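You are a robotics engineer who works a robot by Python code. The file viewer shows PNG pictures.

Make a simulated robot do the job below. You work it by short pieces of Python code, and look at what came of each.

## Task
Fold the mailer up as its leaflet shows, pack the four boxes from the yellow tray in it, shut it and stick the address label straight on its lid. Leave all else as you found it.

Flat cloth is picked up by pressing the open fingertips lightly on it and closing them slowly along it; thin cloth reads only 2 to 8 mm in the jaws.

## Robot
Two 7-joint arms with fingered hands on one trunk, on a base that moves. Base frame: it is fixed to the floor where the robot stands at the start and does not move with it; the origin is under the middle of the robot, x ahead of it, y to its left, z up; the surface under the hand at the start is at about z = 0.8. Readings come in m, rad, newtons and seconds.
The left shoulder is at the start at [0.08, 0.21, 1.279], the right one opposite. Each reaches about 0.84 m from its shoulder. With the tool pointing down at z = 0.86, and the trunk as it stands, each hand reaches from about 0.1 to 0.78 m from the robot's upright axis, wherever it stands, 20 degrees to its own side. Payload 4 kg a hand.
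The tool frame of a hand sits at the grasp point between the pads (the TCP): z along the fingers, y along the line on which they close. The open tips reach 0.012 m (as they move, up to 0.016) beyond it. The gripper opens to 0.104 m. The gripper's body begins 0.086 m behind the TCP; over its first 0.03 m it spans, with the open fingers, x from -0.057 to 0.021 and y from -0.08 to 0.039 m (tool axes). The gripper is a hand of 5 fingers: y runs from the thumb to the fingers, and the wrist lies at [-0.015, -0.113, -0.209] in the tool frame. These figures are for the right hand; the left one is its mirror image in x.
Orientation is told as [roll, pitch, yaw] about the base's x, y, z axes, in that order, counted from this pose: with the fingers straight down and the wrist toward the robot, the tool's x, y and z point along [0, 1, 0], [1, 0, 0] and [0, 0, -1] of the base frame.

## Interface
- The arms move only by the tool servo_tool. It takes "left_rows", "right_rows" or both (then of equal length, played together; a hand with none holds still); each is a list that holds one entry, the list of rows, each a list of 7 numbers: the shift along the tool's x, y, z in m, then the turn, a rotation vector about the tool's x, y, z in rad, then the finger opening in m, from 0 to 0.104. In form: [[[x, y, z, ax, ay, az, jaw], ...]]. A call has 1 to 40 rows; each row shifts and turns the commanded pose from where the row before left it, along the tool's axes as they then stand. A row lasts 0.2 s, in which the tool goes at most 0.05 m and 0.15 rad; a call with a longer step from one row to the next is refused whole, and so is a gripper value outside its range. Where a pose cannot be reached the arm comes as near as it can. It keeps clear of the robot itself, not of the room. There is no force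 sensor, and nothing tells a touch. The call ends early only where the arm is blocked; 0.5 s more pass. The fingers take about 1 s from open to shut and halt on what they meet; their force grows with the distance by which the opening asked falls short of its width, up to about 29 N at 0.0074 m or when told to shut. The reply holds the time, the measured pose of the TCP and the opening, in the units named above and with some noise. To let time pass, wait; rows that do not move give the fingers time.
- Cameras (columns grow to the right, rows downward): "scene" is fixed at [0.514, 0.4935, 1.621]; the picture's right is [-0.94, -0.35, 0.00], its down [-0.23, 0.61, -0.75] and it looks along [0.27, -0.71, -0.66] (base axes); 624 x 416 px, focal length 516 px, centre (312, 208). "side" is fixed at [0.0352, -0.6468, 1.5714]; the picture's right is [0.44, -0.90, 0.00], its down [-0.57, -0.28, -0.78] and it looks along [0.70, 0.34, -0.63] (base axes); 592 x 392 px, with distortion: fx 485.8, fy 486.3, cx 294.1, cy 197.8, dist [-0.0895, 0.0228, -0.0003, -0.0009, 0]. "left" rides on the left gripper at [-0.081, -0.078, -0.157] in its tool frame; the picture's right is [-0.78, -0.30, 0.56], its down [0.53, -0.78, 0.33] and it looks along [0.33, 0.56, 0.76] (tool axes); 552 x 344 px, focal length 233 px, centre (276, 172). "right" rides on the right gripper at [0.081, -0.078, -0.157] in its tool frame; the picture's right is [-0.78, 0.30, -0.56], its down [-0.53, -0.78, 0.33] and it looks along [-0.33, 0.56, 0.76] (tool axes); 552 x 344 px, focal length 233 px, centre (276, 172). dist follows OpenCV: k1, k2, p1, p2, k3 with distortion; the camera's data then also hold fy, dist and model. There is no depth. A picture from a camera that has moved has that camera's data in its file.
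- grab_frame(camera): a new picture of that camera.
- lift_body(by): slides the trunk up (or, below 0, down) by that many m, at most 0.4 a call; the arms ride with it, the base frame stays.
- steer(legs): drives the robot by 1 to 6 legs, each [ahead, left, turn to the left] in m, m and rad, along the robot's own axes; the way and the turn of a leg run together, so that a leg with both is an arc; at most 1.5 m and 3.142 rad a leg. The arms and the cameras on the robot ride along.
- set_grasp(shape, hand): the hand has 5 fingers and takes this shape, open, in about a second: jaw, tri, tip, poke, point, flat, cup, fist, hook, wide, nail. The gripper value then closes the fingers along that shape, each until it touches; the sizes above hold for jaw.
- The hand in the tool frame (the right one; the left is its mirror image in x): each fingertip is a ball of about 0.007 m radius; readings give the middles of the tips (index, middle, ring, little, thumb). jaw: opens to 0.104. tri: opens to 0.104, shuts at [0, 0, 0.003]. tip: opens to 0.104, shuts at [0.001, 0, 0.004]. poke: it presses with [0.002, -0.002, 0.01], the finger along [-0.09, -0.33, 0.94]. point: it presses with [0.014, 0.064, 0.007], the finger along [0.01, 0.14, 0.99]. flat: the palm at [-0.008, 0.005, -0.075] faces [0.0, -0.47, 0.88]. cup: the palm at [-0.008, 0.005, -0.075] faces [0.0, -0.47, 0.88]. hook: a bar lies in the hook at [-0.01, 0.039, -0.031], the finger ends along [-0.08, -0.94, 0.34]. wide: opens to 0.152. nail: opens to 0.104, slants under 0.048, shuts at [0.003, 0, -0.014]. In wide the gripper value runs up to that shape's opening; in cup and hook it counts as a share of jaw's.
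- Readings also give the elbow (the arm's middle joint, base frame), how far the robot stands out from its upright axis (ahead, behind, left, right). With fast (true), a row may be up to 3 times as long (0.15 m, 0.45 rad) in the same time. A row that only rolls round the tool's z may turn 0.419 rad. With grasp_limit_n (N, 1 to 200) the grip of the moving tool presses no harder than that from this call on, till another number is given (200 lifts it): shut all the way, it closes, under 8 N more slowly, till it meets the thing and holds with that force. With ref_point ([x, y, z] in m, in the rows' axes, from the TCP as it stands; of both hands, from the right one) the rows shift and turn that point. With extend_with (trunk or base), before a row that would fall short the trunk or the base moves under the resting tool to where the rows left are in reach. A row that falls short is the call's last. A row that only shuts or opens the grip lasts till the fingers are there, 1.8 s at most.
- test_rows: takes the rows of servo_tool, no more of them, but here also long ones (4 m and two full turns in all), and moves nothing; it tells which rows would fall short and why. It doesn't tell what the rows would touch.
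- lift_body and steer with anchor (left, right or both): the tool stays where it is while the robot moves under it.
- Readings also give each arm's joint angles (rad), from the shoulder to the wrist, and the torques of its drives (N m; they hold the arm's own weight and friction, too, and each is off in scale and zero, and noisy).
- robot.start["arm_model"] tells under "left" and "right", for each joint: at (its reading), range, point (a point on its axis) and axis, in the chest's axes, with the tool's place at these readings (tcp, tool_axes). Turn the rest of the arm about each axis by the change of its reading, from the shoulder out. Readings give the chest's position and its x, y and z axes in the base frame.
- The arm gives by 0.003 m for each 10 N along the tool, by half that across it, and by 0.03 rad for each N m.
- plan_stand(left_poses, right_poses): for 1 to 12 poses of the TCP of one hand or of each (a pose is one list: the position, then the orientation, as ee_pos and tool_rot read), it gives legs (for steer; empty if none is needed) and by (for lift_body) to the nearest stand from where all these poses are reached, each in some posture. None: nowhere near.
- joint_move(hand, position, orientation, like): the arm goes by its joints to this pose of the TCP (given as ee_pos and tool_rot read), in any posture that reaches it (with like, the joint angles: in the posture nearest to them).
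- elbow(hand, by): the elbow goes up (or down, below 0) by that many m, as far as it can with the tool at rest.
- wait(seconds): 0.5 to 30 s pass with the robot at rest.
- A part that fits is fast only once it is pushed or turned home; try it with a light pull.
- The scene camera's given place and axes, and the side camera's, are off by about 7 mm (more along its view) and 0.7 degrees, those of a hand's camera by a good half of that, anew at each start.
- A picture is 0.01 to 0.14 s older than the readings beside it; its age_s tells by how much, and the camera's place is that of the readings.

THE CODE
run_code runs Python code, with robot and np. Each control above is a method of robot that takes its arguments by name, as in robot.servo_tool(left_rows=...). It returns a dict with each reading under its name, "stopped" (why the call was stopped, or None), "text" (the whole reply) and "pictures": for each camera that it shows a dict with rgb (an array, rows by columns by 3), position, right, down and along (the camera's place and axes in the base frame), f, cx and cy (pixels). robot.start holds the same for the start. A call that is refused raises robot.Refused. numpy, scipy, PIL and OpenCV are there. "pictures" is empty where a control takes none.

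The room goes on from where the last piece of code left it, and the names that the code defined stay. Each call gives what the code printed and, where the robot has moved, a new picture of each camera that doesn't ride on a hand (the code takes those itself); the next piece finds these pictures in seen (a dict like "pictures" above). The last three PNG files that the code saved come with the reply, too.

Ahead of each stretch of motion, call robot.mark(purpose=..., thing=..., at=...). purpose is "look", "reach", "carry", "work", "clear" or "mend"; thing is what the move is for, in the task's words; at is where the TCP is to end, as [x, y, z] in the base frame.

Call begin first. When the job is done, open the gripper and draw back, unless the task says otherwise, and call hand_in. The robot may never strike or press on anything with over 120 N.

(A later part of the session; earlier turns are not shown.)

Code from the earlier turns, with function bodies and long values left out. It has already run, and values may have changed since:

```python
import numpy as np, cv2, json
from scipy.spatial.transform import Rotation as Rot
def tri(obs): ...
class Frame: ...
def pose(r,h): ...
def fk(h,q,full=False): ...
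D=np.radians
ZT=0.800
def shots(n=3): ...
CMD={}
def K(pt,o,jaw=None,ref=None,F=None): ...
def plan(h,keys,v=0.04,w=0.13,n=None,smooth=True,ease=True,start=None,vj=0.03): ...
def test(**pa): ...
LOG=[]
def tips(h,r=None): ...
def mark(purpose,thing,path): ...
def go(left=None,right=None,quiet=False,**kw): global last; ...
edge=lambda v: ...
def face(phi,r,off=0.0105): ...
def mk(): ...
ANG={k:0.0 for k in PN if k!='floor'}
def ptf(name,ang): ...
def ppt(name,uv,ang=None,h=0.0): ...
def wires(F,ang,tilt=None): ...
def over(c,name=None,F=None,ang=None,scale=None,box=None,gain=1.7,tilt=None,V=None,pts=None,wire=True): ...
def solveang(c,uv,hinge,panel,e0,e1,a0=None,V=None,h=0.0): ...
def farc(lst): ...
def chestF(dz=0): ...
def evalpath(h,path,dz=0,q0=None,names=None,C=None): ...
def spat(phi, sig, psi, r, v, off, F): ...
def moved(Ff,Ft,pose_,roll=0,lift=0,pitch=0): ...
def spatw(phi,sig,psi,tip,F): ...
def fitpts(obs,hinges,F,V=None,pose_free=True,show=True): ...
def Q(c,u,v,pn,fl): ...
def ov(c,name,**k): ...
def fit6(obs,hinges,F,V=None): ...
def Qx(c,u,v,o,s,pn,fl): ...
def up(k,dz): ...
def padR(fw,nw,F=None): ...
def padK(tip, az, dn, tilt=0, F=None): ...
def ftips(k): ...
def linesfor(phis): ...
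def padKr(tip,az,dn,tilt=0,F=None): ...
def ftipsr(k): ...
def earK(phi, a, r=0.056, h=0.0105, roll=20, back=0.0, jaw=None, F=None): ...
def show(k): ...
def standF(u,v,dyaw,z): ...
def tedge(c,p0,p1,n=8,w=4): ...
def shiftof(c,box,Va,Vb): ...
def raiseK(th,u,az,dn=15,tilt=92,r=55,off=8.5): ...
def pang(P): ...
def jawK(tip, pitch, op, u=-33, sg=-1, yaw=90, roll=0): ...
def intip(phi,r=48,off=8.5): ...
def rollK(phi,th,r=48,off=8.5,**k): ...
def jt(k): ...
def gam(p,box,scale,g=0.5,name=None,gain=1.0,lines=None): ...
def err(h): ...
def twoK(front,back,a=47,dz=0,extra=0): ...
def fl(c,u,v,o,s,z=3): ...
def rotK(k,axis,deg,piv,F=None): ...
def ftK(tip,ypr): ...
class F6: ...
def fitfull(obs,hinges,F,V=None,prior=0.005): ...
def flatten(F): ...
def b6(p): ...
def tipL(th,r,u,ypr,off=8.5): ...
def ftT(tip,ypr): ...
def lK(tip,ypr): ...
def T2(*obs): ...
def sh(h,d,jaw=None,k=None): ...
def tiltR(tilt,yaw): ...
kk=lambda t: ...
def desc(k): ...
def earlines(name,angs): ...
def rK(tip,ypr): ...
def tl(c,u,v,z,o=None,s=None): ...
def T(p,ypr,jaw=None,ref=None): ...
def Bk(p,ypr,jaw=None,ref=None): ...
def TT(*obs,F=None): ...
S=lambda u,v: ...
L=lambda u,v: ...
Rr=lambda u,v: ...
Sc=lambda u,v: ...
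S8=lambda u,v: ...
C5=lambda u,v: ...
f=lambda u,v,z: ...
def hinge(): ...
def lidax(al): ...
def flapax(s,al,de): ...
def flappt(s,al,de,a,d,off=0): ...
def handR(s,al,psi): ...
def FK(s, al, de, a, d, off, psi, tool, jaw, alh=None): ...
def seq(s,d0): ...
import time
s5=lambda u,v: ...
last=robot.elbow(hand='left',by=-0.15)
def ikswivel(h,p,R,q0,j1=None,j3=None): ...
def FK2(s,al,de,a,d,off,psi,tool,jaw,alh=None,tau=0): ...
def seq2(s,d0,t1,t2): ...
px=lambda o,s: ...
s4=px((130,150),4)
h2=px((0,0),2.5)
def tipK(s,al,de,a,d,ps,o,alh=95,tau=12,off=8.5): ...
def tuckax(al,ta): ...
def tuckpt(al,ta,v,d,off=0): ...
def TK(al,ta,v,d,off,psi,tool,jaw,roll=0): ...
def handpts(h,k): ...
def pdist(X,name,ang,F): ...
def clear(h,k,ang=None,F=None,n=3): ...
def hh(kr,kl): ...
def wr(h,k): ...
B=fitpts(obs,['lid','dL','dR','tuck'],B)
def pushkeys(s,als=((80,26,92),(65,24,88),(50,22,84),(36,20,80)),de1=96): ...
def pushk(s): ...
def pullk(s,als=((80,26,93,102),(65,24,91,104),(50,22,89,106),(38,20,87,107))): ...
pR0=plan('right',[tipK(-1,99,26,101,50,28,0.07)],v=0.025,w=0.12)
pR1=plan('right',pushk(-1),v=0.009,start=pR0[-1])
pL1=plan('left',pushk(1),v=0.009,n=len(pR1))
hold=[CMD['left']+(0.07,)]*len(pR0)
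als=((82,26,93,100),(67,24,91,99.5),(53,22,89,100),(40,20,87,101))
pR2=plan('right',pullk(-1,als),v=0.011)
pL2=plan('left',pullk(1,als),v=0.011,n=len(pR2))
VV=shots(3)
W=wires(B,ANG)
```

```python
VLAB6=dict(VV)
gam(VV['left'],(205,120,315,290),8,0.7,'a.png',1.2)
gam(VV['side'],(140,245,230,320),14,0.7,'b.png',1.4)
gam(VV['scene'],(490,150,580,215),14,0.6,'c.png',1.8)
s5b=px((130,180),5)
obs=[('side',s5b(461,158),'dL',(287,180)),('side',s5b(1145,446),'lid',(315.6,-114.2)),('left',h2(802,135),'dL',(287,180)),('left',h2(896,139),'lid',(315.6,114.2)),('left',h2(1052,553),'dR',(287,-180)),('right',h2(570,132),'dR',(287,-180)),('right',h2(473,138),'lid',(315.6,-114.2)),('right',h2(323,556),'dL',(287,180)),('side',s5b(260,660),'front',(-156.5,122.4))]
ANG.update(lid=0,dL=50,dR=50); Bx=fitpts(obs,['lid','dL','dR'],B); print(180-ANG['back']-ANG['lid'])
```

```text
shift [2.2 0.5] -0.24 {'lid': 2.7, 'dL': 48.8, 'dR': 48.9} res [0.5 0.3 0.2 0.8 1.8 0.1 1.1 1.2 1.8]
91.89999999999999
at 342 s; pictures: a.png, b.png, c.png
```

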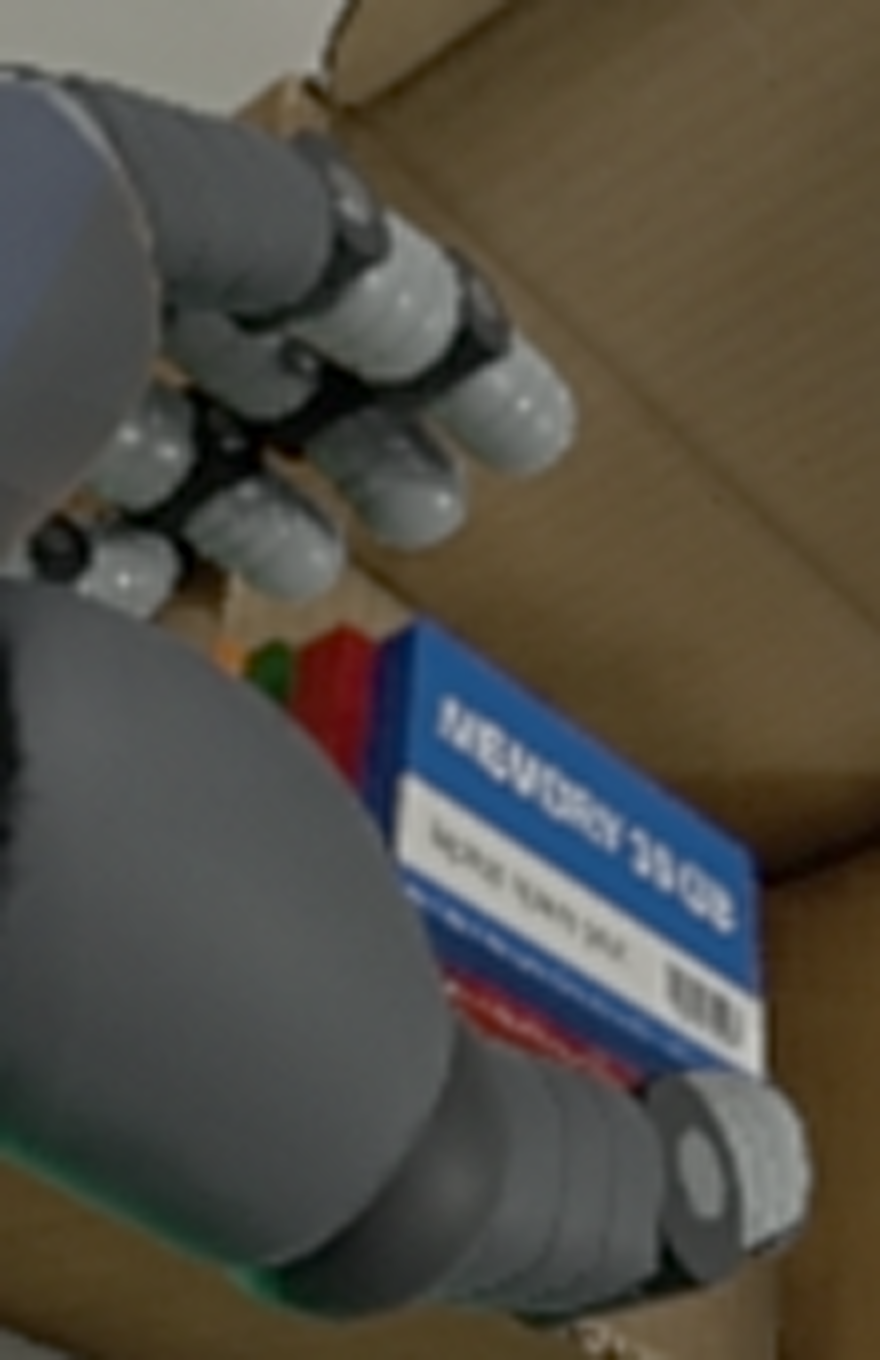

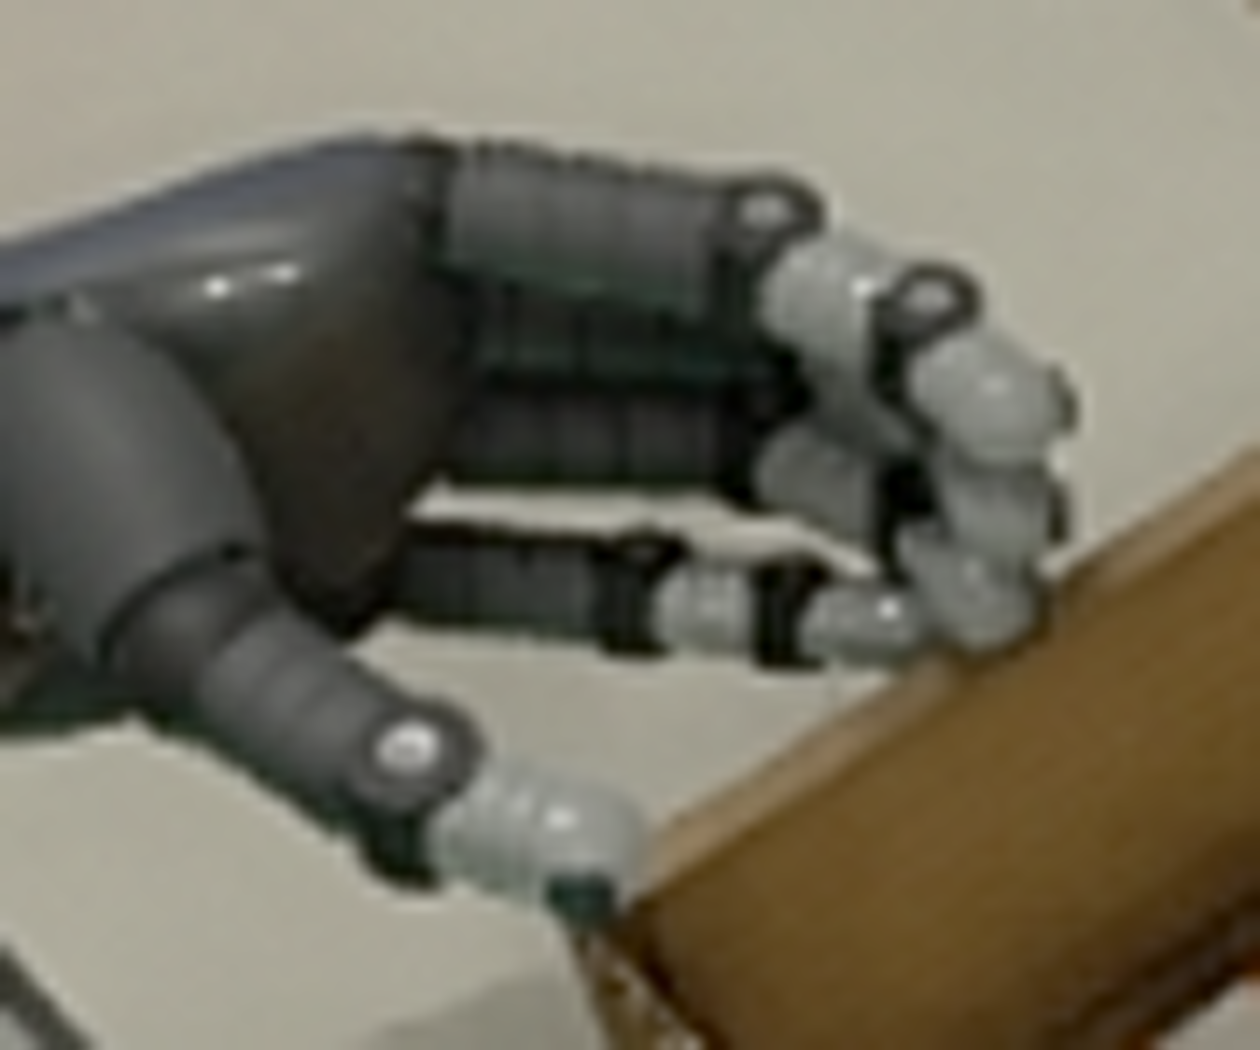

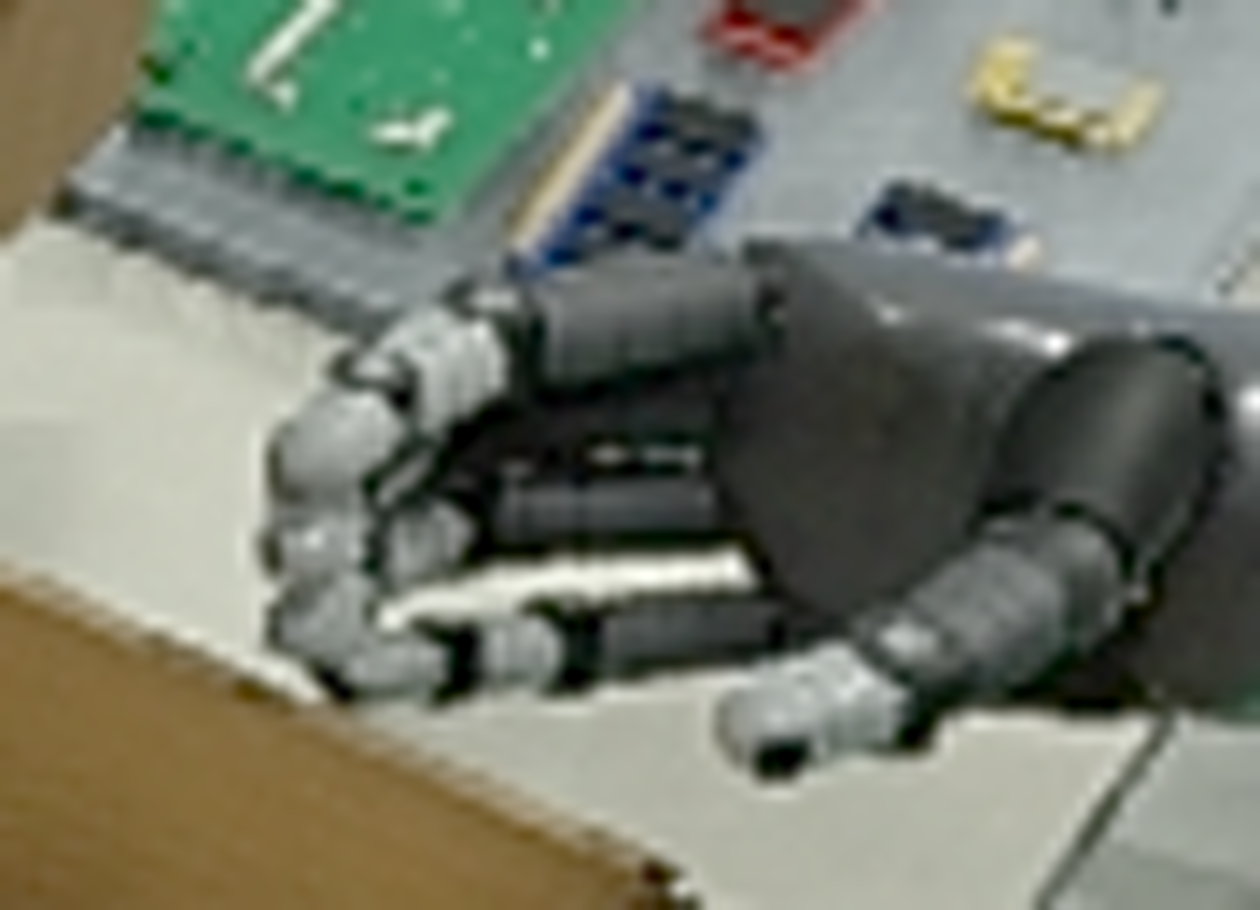

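```python
from scipy.optimize import least_squares
print(len(LOG))
for h in ('left','right'):
    Lg=[r for r in LOG if h+'_joint angles' in r]
    Qs=np.array([r[h+'_joint angles'] for r in Lg]); Ts=np.array([r[h+'_joint torques'] for r in Lg])
    dq=np.vstack([np.zeros(7),np.diff(Qs,axis=0)]); sg=np.zeros_like(dq)
    for i in range(1,len(dq)): sg[i]=np.where(np.abs(dq[i])>0.02,np.sign(dq[i]),sg[i-1])
    FKs=[fk(h,q,True) for q in Qs]; g=np.array([0,0,-9.81])
    res=np.zeros_like(Ts)
    for j in range(7):
        X=[]
        for (p,R,P,A),s_ in zip(FKs,sg):
            a=A[j]; row=[]
            for vec in [R[:,0],R[:,1],R[:,2]]+([P[5]-P[3]] if j<4 else [])+([P[3]-P[1]] if j<3 else [])+([A[5],A[3]] if j<5 else []): row.append(a@np.cross(vec,g))
            X.append(row+[1,s_[j]])
        X=np.array(X); c=np.linalg.lstsq(X,Ts[:,j],rcond=None)[0]
        c=least_squares(lambda c:X@c-Ts[:,j],c,loss='cauchy',f_scale=0.1 if j>3 else 0.3).x
        res[:,j]=Ts[:,j]-X@c; print(h,j+1,'fric %.2f'%c[-1],'mad %.2f'%np.median(np.abs(res[:,j])),end='; ')
    print()
    for i in range(-9,0):
        p,R,P,A=FKs[i]; pt=p+R@np.array([0.011*(1 if h=='left' else -1),0.042,0.004]); J=np.cross(A,pt-P)
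        Wt=np.array([1/0.35]*4+[1/0.12]*3); F=np.linalg.lstsq(J*Wt[:,None],res[i]*Wt,rcond=None)[0]
        print(Lg[i]['clock'],res[i].round(2),'F by hand (chest axes)',F.round(1))
```

```text
124
left 1 fric -0.05 mad 0.19; left 2 fric 0.06 mad 0.28; left 3 fric 0.09 mad 0.31; left 4 fric 0.05 mad 0.56; left 5 fric -0.03 mad 0.11; left 6 fric -0.03 mad 0.12; left 7 fric 0.02 mad 0.06; 
306.7 [-0.03 -0.    0.5  -0.04  0.01 -0.09  0.07] F by hand (chest axes) [-0.1  0.4  0.3]
314.0 [ 0.08 -0.09  0.12  0.31  0.06 -0.05  0.01] F by hand (chest axes) [ 0.2 -0.1 -0. ]
319.3 [-0.41  1.01 -0.17  1.76 -0.05  0.23  0.01] F by hand (chest axes) [-5.3  0.3  2.9]
321.6 [-0.5   0.28 -0.42 -0.2   0.37  0.48  0.07] F by hand (chest axes) [ 3.6 -1.9 -1.3]
324.7 [-0.08 -1.35  0.02 -0.04  0.01  0.02  0.11] F by hand (chest axes) [ 3.5 -1.7 -0.7]
330.9 [ 0.42 -1.47  0.13  0.26 -0.05  0.05  0.08] F by hand (chest axes) [ 1.9 -0.9  0.1]
335.8 [ 0.14 -1.52  0.01  0.01 -0.02  0.03 -0.02] F by hand (chest axes) [ 2.1 -1.3 -0.6]
339.1 [-0.65 -1.19 -0.75  1.66  0.07  0.69  0.01] F by hand (chest axes) [-2.3 -1.7  1.6]
342.1 [-0.1   0.13  0.18  0.9   0.03 -0.07  0.21] F by hand (chest axes) [ 0.6 -0.2  0.3]
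right 1 fric 0.01 mad 0.17; right 2 fric 0.22 mad 0.40; right 3 fric 0.06 mad 0.28; right 4 fric -0.07 mad 0.30; right 5 fric -0.17 mad 0.34; right 6 fric -0.00 mad 0.07; right 7 fric -0.02 mad 0.04; 
306.7 [ 0.02 -0.05 -0.02  0.1  -0.01  0.03  0.04] F by hand (chest axes) [ 0.1  0.1 -0.1]
314.0 [-0.09  0.17  0.1  -0.35 -0.85 -0.1   0.03] F by hand (chest axes) [-1.5 -0.5 -2. ]
319.3 [ 0.65  0.01  0.05 -0.02  1.02 -0.32  0.05] F by hand (chest axes) [ 1.5  0.5 -3.1]
321.6 [-0.13 -0.71 -0.3   0.44  1.18 -0.39  0.01] F by hand (chest axes) [-0.8  1.3 -3.2]
324.7 [ 0.84  0.34 -0.03 -0.16 -0.64  0.02  0.01] F by hand (chest axes) [-3.1 -1.8  0.9]
330.9 [-0.67 -0.02  0.01 -0.58  1.58  0.22  0.3 ] F by hand (chest axes) [ 3.4 -0.7 -4. ]
335.8 [-0.03  1.6   0.15  0.02 -0.62 -0.08 -0.13] F by hand (chest axes) [ 0.5 -1.   1.8]
339.1 [-0.83 -0.59 -1.28  0.31  0.    0.31  0.03] F by hand (chest axes) [-0.3  2.2 -0.1]
342.1 [ 0.12  0.02  0.55 -0.11  0.03 -0.03 -0.06] F by hand (chest axes) [ 1.3 -0.1 -0.1]
at 342 s; pictures: none, as the robot has not moved
```

```python
p,R=pose(last,'left'); tl_=lambda X:(R.T@(X-p)*1000).round(1)
a8=px((205,120),8); b14=px((140,245),14)
for nm,ul,us in (('PIP',(350,200),(768,210)),('DIP',(485,310),(930,298)),('tip',(520,415),(1000,400)),('thIP',(700,1165),(408,745)),('thtip',(755,1165),(580,840))):
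    X,e=tri([(VV['left'],a8(*ul)),(VV['side'],b14(*us))]); print(nm,tl_(X),np.round(np.array(e)*1000,1))
print(last['left_fingertips'])
```

```text
PIP [-15.2  46.5 -36.2] [0.3 0.3]
DIP [-13.2  46.2 -10.7] [0.4 0.4]
tip [-6.3 41.9  3.2] [0.4 0.4]
thIP [ -8.3 -47.2 -18. ] [0.6 0.6]
thtip [ -2.2 -44.    4.2] [0.2 0.2]
[[-0.0062, 0.0431, 0.0046], [0.0112, 0.0425, 0.0046], [0.0265, 0.0415, 0.0007], [0.0427, 0.0435, -0.0132], [-0.0001, -0.0428, 0.0035]]
at 342 s; pictures: none, as the robot has not moved
```

```python
B=Frame(*(0.5*(B.o[:2]+Bx.o[:2])),0.5*(B.yaw+Bx.yaw),ZT); ANG.update(lid=2.3,dL=48.8,dR=48.8,tuck=47); al0=180-ANG['back']-ANG['lid']
def CK(s,al,de,d,o,psi=-18,a=114,off=8.5,up=10,lead=3):
    R=handR(s,al-lead,psi); R=Rot.from_rotvec(R[:,1]*D(up)*s).as_matrix()@R
    return K(flappt(s,al,de,a,d,off)/1000,R,jaw=o,ref=np.array([0,-(o*500+7.5),3])/1000)
def angs(al,de,ta=47): return dict(ANG,lid=180-al-ANG['back'],dL=de,dR=de,tuck=ta)
for up in (10,25):
  for h,s in (('left',1),('right',-1)):
    sg=s
    k0=[Bk((-50,s*140,145),(s*15,7,-s*85),0.065),Bk((10,s*195,180),(0,3,-s*82),0.05),CK(s,al0,49,54,0.04,off=26,up=up),CK(s,al0,49,54,0.04,off=11,up=up)]
    p0=plan(h,k0,v=0.035,w=0.13)
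    print(h,up,[clear(h,k)[0] for k in p0])
    st=[(al0,60,52),(al0,75,48),(al0,96,43),(75,96,42),(60,96,42),(45,96,42),(32,96,42)]
    k1=[CK(s,al,de,d,0.04,up=up) for al,de,d in st]
    if s==1:
        for k,(al,de,d) in zip(k1,st): print(desc(k)[:2],wr(h,k),clear(h,k,angs(al,de),n=4))
    test(**{h:p0+plan(h,k1,v=0.015,w=0.1,start=p0[-1])})
```

```text
left 10 [(19, 'outL', 'lit'), (35, 'dL', 'idx'), (22, 'dL', 'idx'), (23, 'dL', 'idx'), (29, 'dL', 'idx'), (21, 'dL', 'th'), (16, 'dL', 'th'), (2, 'dL', 'th')]
([78.2, 141.9, 192.7], [-18.0, -0.7, -79.8]) [35.0, 375.0, 214.0] [(0, 'dL', 'th'), (9, 'lid', 'idx'), (34, 'tuck', 'idx'), (77, 'back', 'lit')]
([74.8, 129.1, 192.8], [-18.0, -0.7, -79.8]) [31.0, 362.0, 214.0] [(-2, 'dL', 'idx'), (-2, 'lid', 'idx'), (29, 'tuck', 'idx'), (73, 'back', 'lit')]
([75.3, 112.5, 192.8], [-18.0, -0.7, -79.8]) [32.0, 346.0, 214.0] [(-2, 'lid', 'idx'), (0, 'dL', 'th'), (28, 'tuck', 'idx'), (71, 'back', 'lit')]
([42.2, 112.6, 184.2], [-18.9, -17.1, -74.3]) [-5.0, 346.0, 191.0] [(-1, 'lid', 'idx'), (0, 'dL', 'th'), (28, 'tuck', 'idx'), (71, 'outL', 'lit')]
([15.8, 112.6, 168.8], [-21.2, -31.2, -68.7]) [-32.0, 346.0, 163.0] [(-1, 'lid', 'idx'), (0, 'dL', 'th'), (28, 'tuck', 'idx'), (68, 'outL', 'th')]
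([-5.7, 112.6, 147.2], [-25.9, -45.0, -61.1]) [-51.0, 346.0, 130.0] [(-1, 'lid', 'idx'), (0, 'dL', 'th'), (28, 'tuck', 'idx'), (41, 'outL', 'th')]
([-19.3, 112.6, 124.4], [-33.8, -56.3, -50.9]) [-59.0, 346.0, 97.0] [(-1, 'lid', 'idx'), (0, 'dL', 'th'), (14, 'spL', 'th'), (16, 'outL', 'th')]
left 23 every row is in reach
right 10 [(19, 'outR', 'lit'), (36, 'dR', 'idx'), (26, 'dR', 'idx'), (25, 'dR', 'idx'), (20, 'dR', 'idx'), (13, 'dR', 'th'), (16, 'dR', 'th'), (2, 'dR', 'th')]
right 23 every row is in reach
left 25 [(19, 'outL', 'lit'), (36, 'dL', 'idx'), (22, 'dL', 'idx'), (22, 'dL', 'idx'), (27, 'dL', 'idx'), (34, 'dL', 'th'), (21, 'dL', 'th'), (15, 'dL', 'th'), (2, 'dL', 'th')]
([78.1, 141.6, 193.4], [-18.0, -0.7, -64.8]) [30.0, 363.0, 268.0] [(0, 'dL', 'th'), (7, 'lid', 'idx'), (34, 'tuck', 'idx'), (87, 'outL', 'lit')]
([74.7, 128.9, 193.5], [-18.0, -0.7, -64.8]) [27.0, 350.0, 268.0] [(-3, 'dL', 'idx'), (-3, 'lid', 'idx'), (28, 'tuck', 'idx'), (83, 'back', 'lit')]
([75.2, 112.2, 193.5], [-18.0, -0.7, -64.8]) [27.0, 333.0, 268.0] [(-2, 'lid', 'idx'), (0, 'dL', 'th'), (25, 'tuck', 'idx'), (80, 'back', 'lit')]
([41.9, 112.4, 184.9], [-18.9, -17.1, -59.3]) [-26.0, 333.0, 241.0] [(-1, 'lid', 'idx'), (0, 'dL', 'th'), (25, 'tuck', 'idx'), (79, 'outL', 'lit')]
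([15.3, 112.4, 169.4], [-21.2, -31.2, -53.7]) [-65.0, 333.0, 207.0] [(-1, 'lid', 'idx'), (0, 'dL', 'th'), (25, 'tuck', 'idx'), (68, 'outL', 'th')]
([-6.3, 112.4, 147.6], [-25.9, -45.0, -46.1]) [-93.0, 333.0, 163.0] [(-1, 'lid', 'idx'), (0, 'dL', 'th'), (25, 'tuck', 'idx'), (41, 'outL', 'th')]
([-20.0, 112.4, 124.7], [-33.8, -56.3, -35.9]) [-108.0, 333.0, 120.0] [(-1, 'lid', 'idx'), (0, 'dL', 'th'), (14, 'spL', 'th'), (16, 'outL', 'th')]
left 24 every row is in reach
right 25 [(19, 'outR', 'lit'), (37, 'dR', 'idx'), (26, 'dR', 'idx'), (25, 'dR', 'idx'), (19, 'dR', 'idx'), (24, 'dR', 'idx'), (10, 'dR', 'th'), (15, 'dR', 'th'), (2, 'dR', 'th')]
right 24 every row is in reach
at 342 s; pictures: scene, side
```

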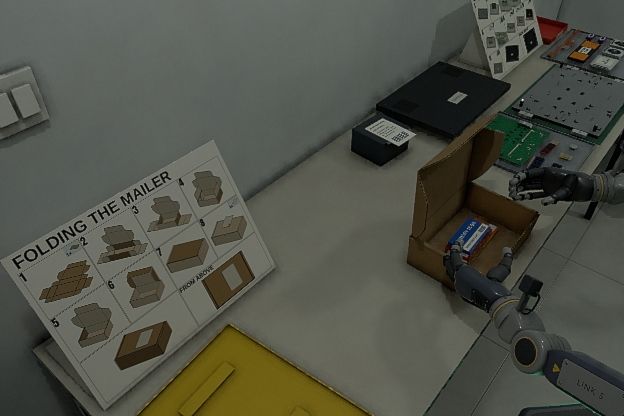

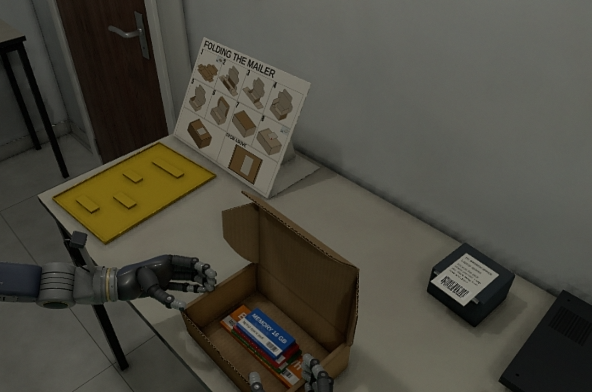

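```python
P={}; UP=18
for h,s in (('left',1),('right',-1)):
    k0=[Bk((-50,s*140,145),(s*15,7,-s*83),0.065),Bk((8,s*192,180),(0,3,-s*78),0.055),CK(s,al0,49,57,0.05,off=26,up=UP),CK(s,al0,49,55,0.05,off=11,up=UP)]
    p0=plan(h,k0,v=0.03,w=0.12,n=10)
    st=[(al0,60,53,0.05),(al0,75,49,0.05),(al0,88,45,0.048),(al0,96,43,0.042)]
    p1=plan(h,[CK(s,al,de,d,o,up=UP) for al,de,d,o in st],v=0.007,start=p0[-1],n=8)
    P[h]=p0+p1; print(len(p0),len(p1),min(clear(h,k)[0] for k in p0))
test(**P)
robot.mark(purpose='mend',thing="dust flaps of the mailer's lid",at=[round(float(a),4) for a in P['right'][-1][0]])
go(**P)
time.sleep(0.6); VV=shots(3); ANG.update(dL=96,dR=96); W=wires(B,ANG)
gam(VV['side'],(130,150,440,392),4,0.7,'a.png',1.3,lines=W)
ov('left','b.png'); ov('right','c.png')
for h in ('left','right'): print(last[h+'_fingertips'],(B.l(tips(h))*1000).round(0).tolist())
```

```text
10 8 (2, 'dL', 'th')
10 8 (2, 'dR', 'th')
left 18 every row is in reach
right 18 every row is in reach
t 346.1 chest z 1.2767
left tcp [ 75.5 112.4 193.1] ypr [-18.1  -0.6 -71.6] err [-0.8  0.3 -0.1] [ 0.2  0.  -0.1] gap 0.0319 q [ 0.78  1.26 -1.99  0.96  0.03  0.94  2.47] tau [-0.36, 8.41, 4.38, 2.93, 0.87, 0.91, -0.09]
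right tcp [  77.1 -112.6  194.9] ypr [18.1 -0.6 71.9] err [ 0.8 -0.5  1.7] [0.1 0.1 0.1] gap 0.0443 q [ 0.76  1.36 -2.18  1.01  0.34  0.91  2.32] tau [-1.89, 13.15, 5.31, 0.63, 0.77, 0.82, 0.03]
[[-0.0072, 0.0222, 0.0027], [0.0117, 0.0214, 0.0029], [0.0274, 0.0205, 0.0007], [0.0438, 0.0222, -0.0123], [-0.0003, -0.015, -0.0001]] [[95.0, 101.0, 199.0], [96.0, 107.0, 181.0], [98.0, 114.0, 167.0], [105.0, 130.0, 156.0], [61.0, 117.0, 193.0]]
[[0.0052, 0.0282, 0.0037], [-0.0116, 0.028, 0.0031], [-0.0265, 0.0292, 0.0002], [-0.0429, 0.031, -0.0116], [-0.0008, -0.0342, 0.0026]] [[102.0, -99.0, 199.0], [104.0, -104.0, 183.0], [108.0, -111.0, 170.0], [115.0, -126.0, 158.0], [44.0, -121.0, 193.0]]
at 347 s; pictures: scene, side, a.png, b.png, c.png
```

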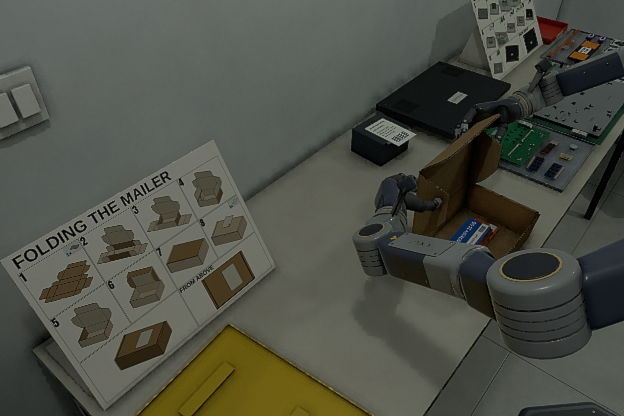

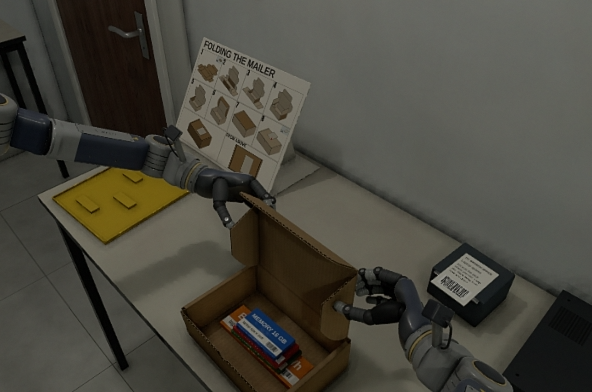

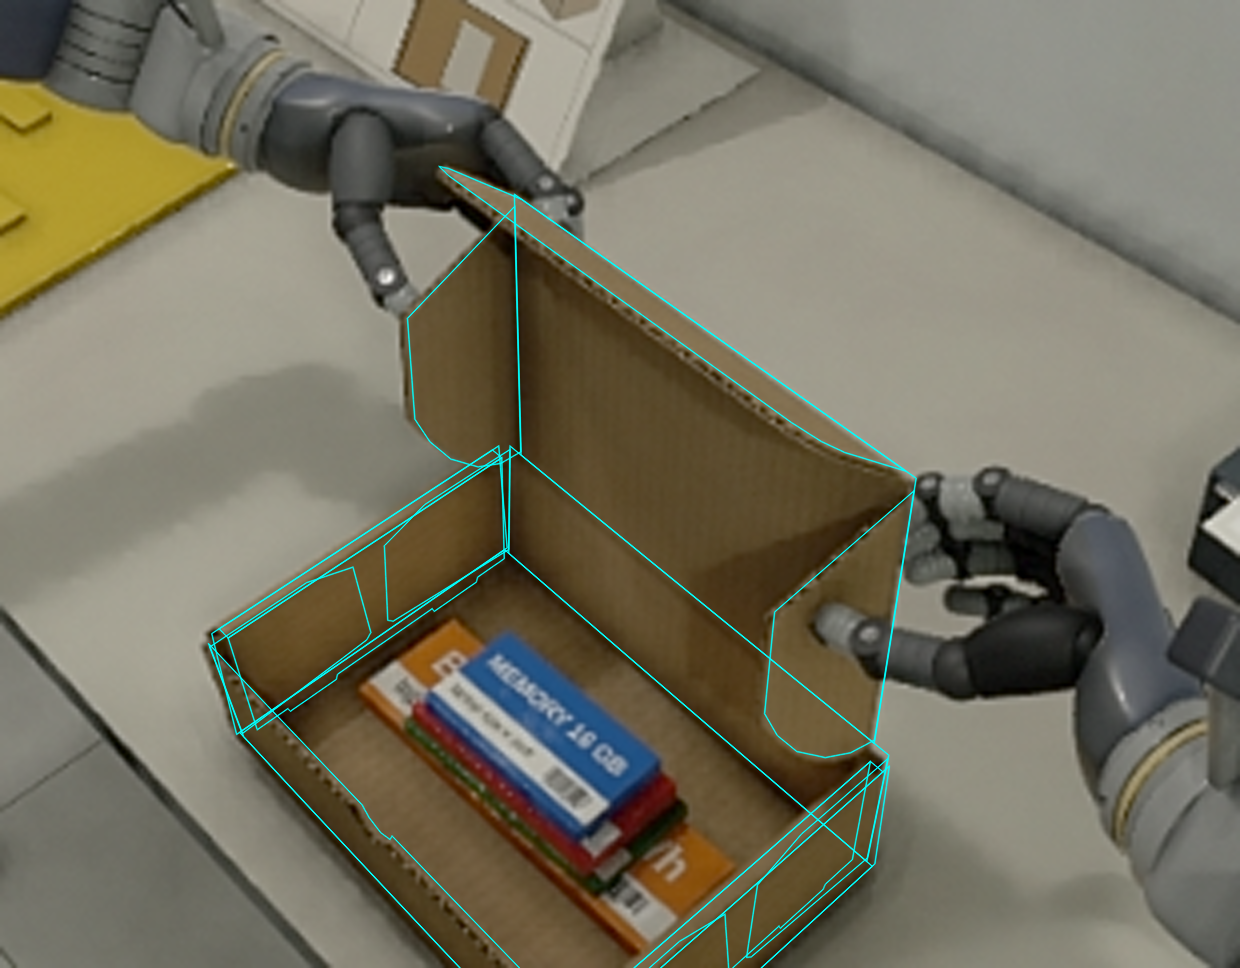

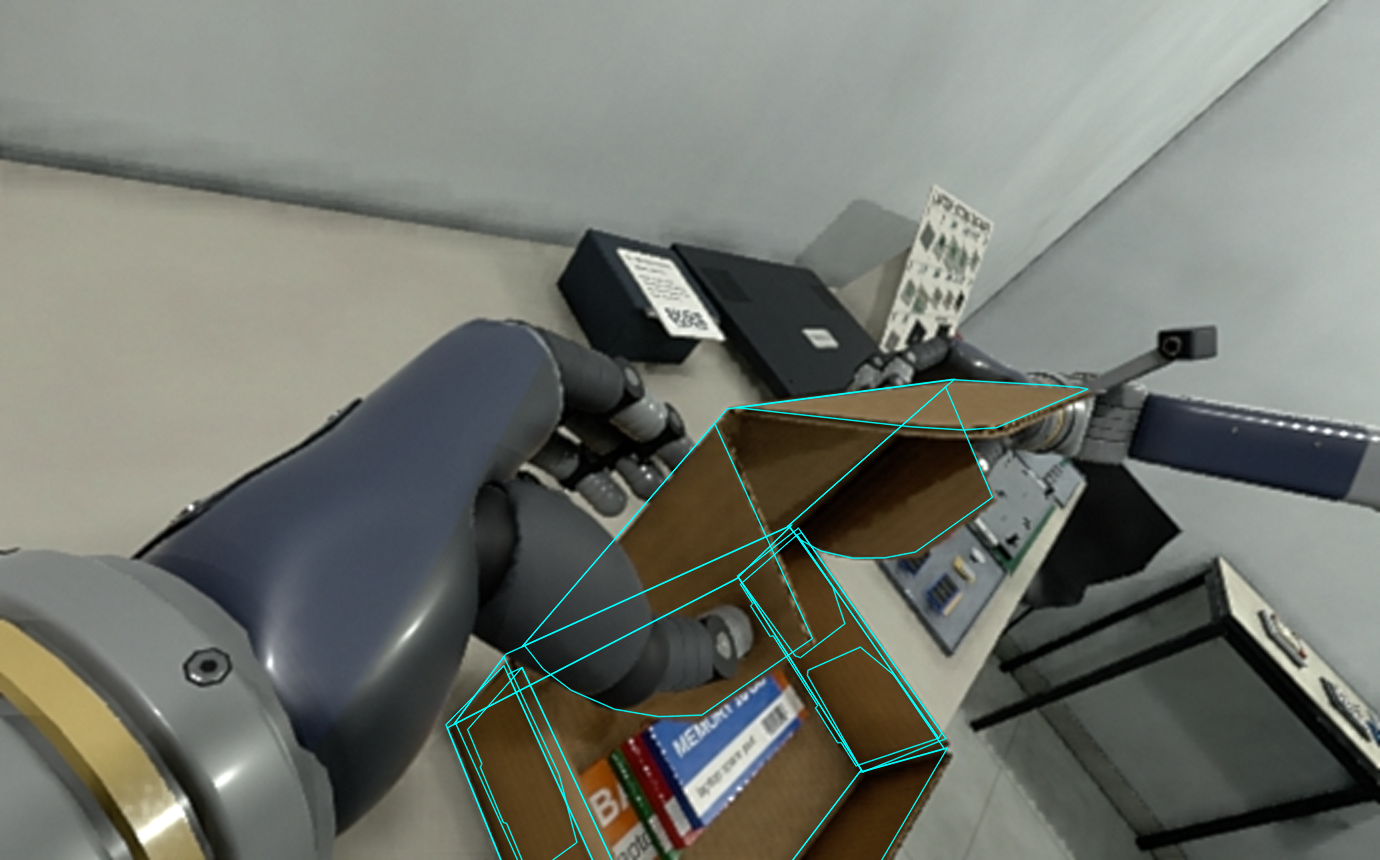

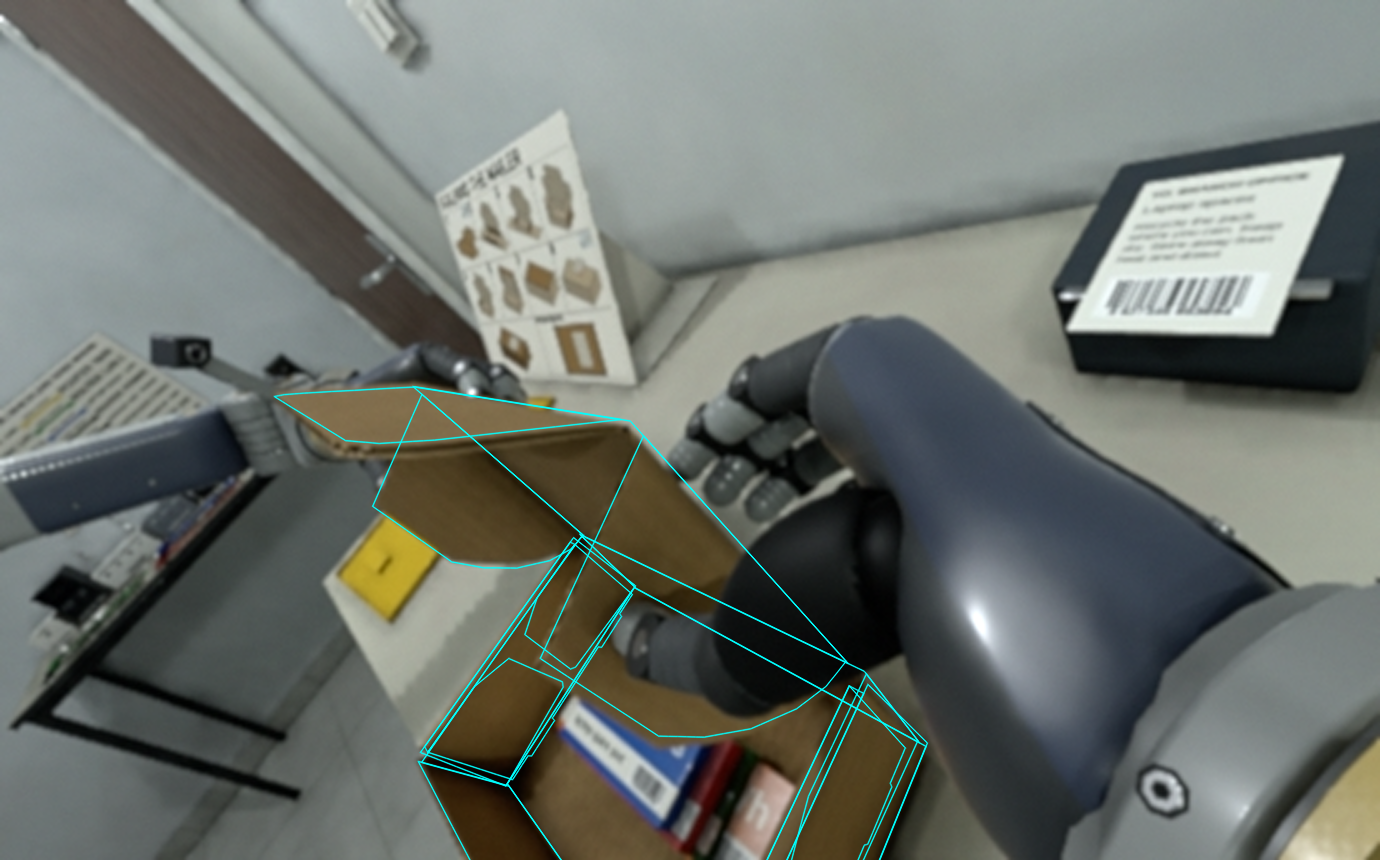

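```python
VLAB7=dict(VV)
g=robot.grab_frame(camera='left'); print([k for k in g]); 
for h in ('left','right'): print(g.get(h+'_finger_gap'),g.get(h+'_fingertips'))
obs=[('side',s4(401,322),'dL',(287,180)),('side',s4(776,615),'dR',(287,-180)),('side',s4(915,478),'lid',(315.6,-114.2)),('left',h2(811,639),'dL',(287,180)),('left',h2(727,410),'lid',(315.6,114.2)),('left',h2(994,498),'dR',(287,-180)),('right',h2(538,667),'dR',(287,-180)),('right',h2(629,424),'lid',(315.6,-114.2)),('right',h2(372,508),'dL',(287,180)),('side',s4(206,648),'front',(-156.5,122.4)),('left',h2(950,752),'front',(-156.5,-122.4)),('right',h2(418,764),'front',(-156.5,122.4))]
Bx=fitpts(obs,['lid','dL','dR'],B); print(180-ANG['back']-ANG['lid'])
```

```text
['stopped', 'text', 'taken', 'pictures']
None None
None None
shift [-1.8 -0.2] -0.23 {'lid': 1.9, 'dL': 95.1, 'dR': 94.4} res [1.2 0.4 0.6 0.8 0.5 0.6 0.6 0.2 0.8 0.8 0.4 0.7]
92.69999999999999
at 347 s; pictures: none, as the robot has not moved
```

```python
B=Frame(*(0.5*(B.o[:2]+Bx.o[:2])),0.5*(B.yaw+Bx.yaw),ZT); P={}
for h,s in (('left',1),('right',-1)):
    P[h]=plan(h,[CK(s,al,96,43,0.042,up=UP,a=a) for al,a in ((82,113),(71,112.5),(60,112.5))],v=0.009,w=0.07,n=9)
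test(**P)
robot.mark(purpose='work',thing="mailer's lid",at=[round(float(a),4) for a in P['right'][-1][0]])
go(**P)
time.sleep(0.6); VV=shots(3); ANG.update(lid=180-60-ANG['back']); W=wires(B,ANG)
gam(VV['side'],(130,180,400,392),5,0.7,'a.png',1.3,lines=W)
ov('left','b.png'); ov('right','c.png')
for h in ('left','right'): print(last[h+'_fingertips'],(B.l(tips(h))*1000).round(0).tolist())
```

```text
left 10 every row is in reach
right 10 every row is in reach
t 349.6 chest z 1.2774
left tcp [ 16.  112.8 169.5] ypr [-21.1 -30.9 -60.6] err [-0.2  0.8  1.6] [0.2 0.2 0.1] gap 0.0422 q [ 1.06  1.   -1.89  1.15 -0.1   0.93  1.83] tau [-0.37, 5.45, 2.75, 4.58, 0.08, 0.87, -0.18]
right tcp [  17.3 -113.2  169. ] ypr [ 21.4 -31.3  60.8] err [ 1.1 -1.1  1.1] [ 0.1 -0.   0.3] gap 0.0428 q [ 1.04  1.1  -2.06  1.2   0.2   0.89  1.64] tau [-1.11, 10.27, 5.13, 2.65, 0.74, 0.94, 0.0]
[[-0.0065, 0.028, 0.0045], [0.0108, 0.0285, 0.0035], [0.0271, 0.0291, -0.0006], [0.0421, 0.0305, -0.012], [0.0009, -0.0291, 0.0032]] [[34.0, 98.0, 187.0], [45.0, 104.0, 175.0], [55.0, 112.0, 164.0], [66.0, 127.0, 159.0], [-7.0, 119.0, 153.0]]
[[0.0052, 0.0282, 0.0037], [-0.0116, 0.028, 0.0031], [-0.0265, 0.0292, 0.0002], [-0.0429, 0.031, -0.0116], [-0.0002, -0.029, 0.0033]] [[36.0, -100.0, 186.0], [46.0, -105.0, 174.0], [56.0, -112.0, 164.0], [69.0, -126.0, 158.0], [-6.0, -119.0, 152.0]]
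at 350 s; pictures: scene, side, a.png, b.png, c.png
```

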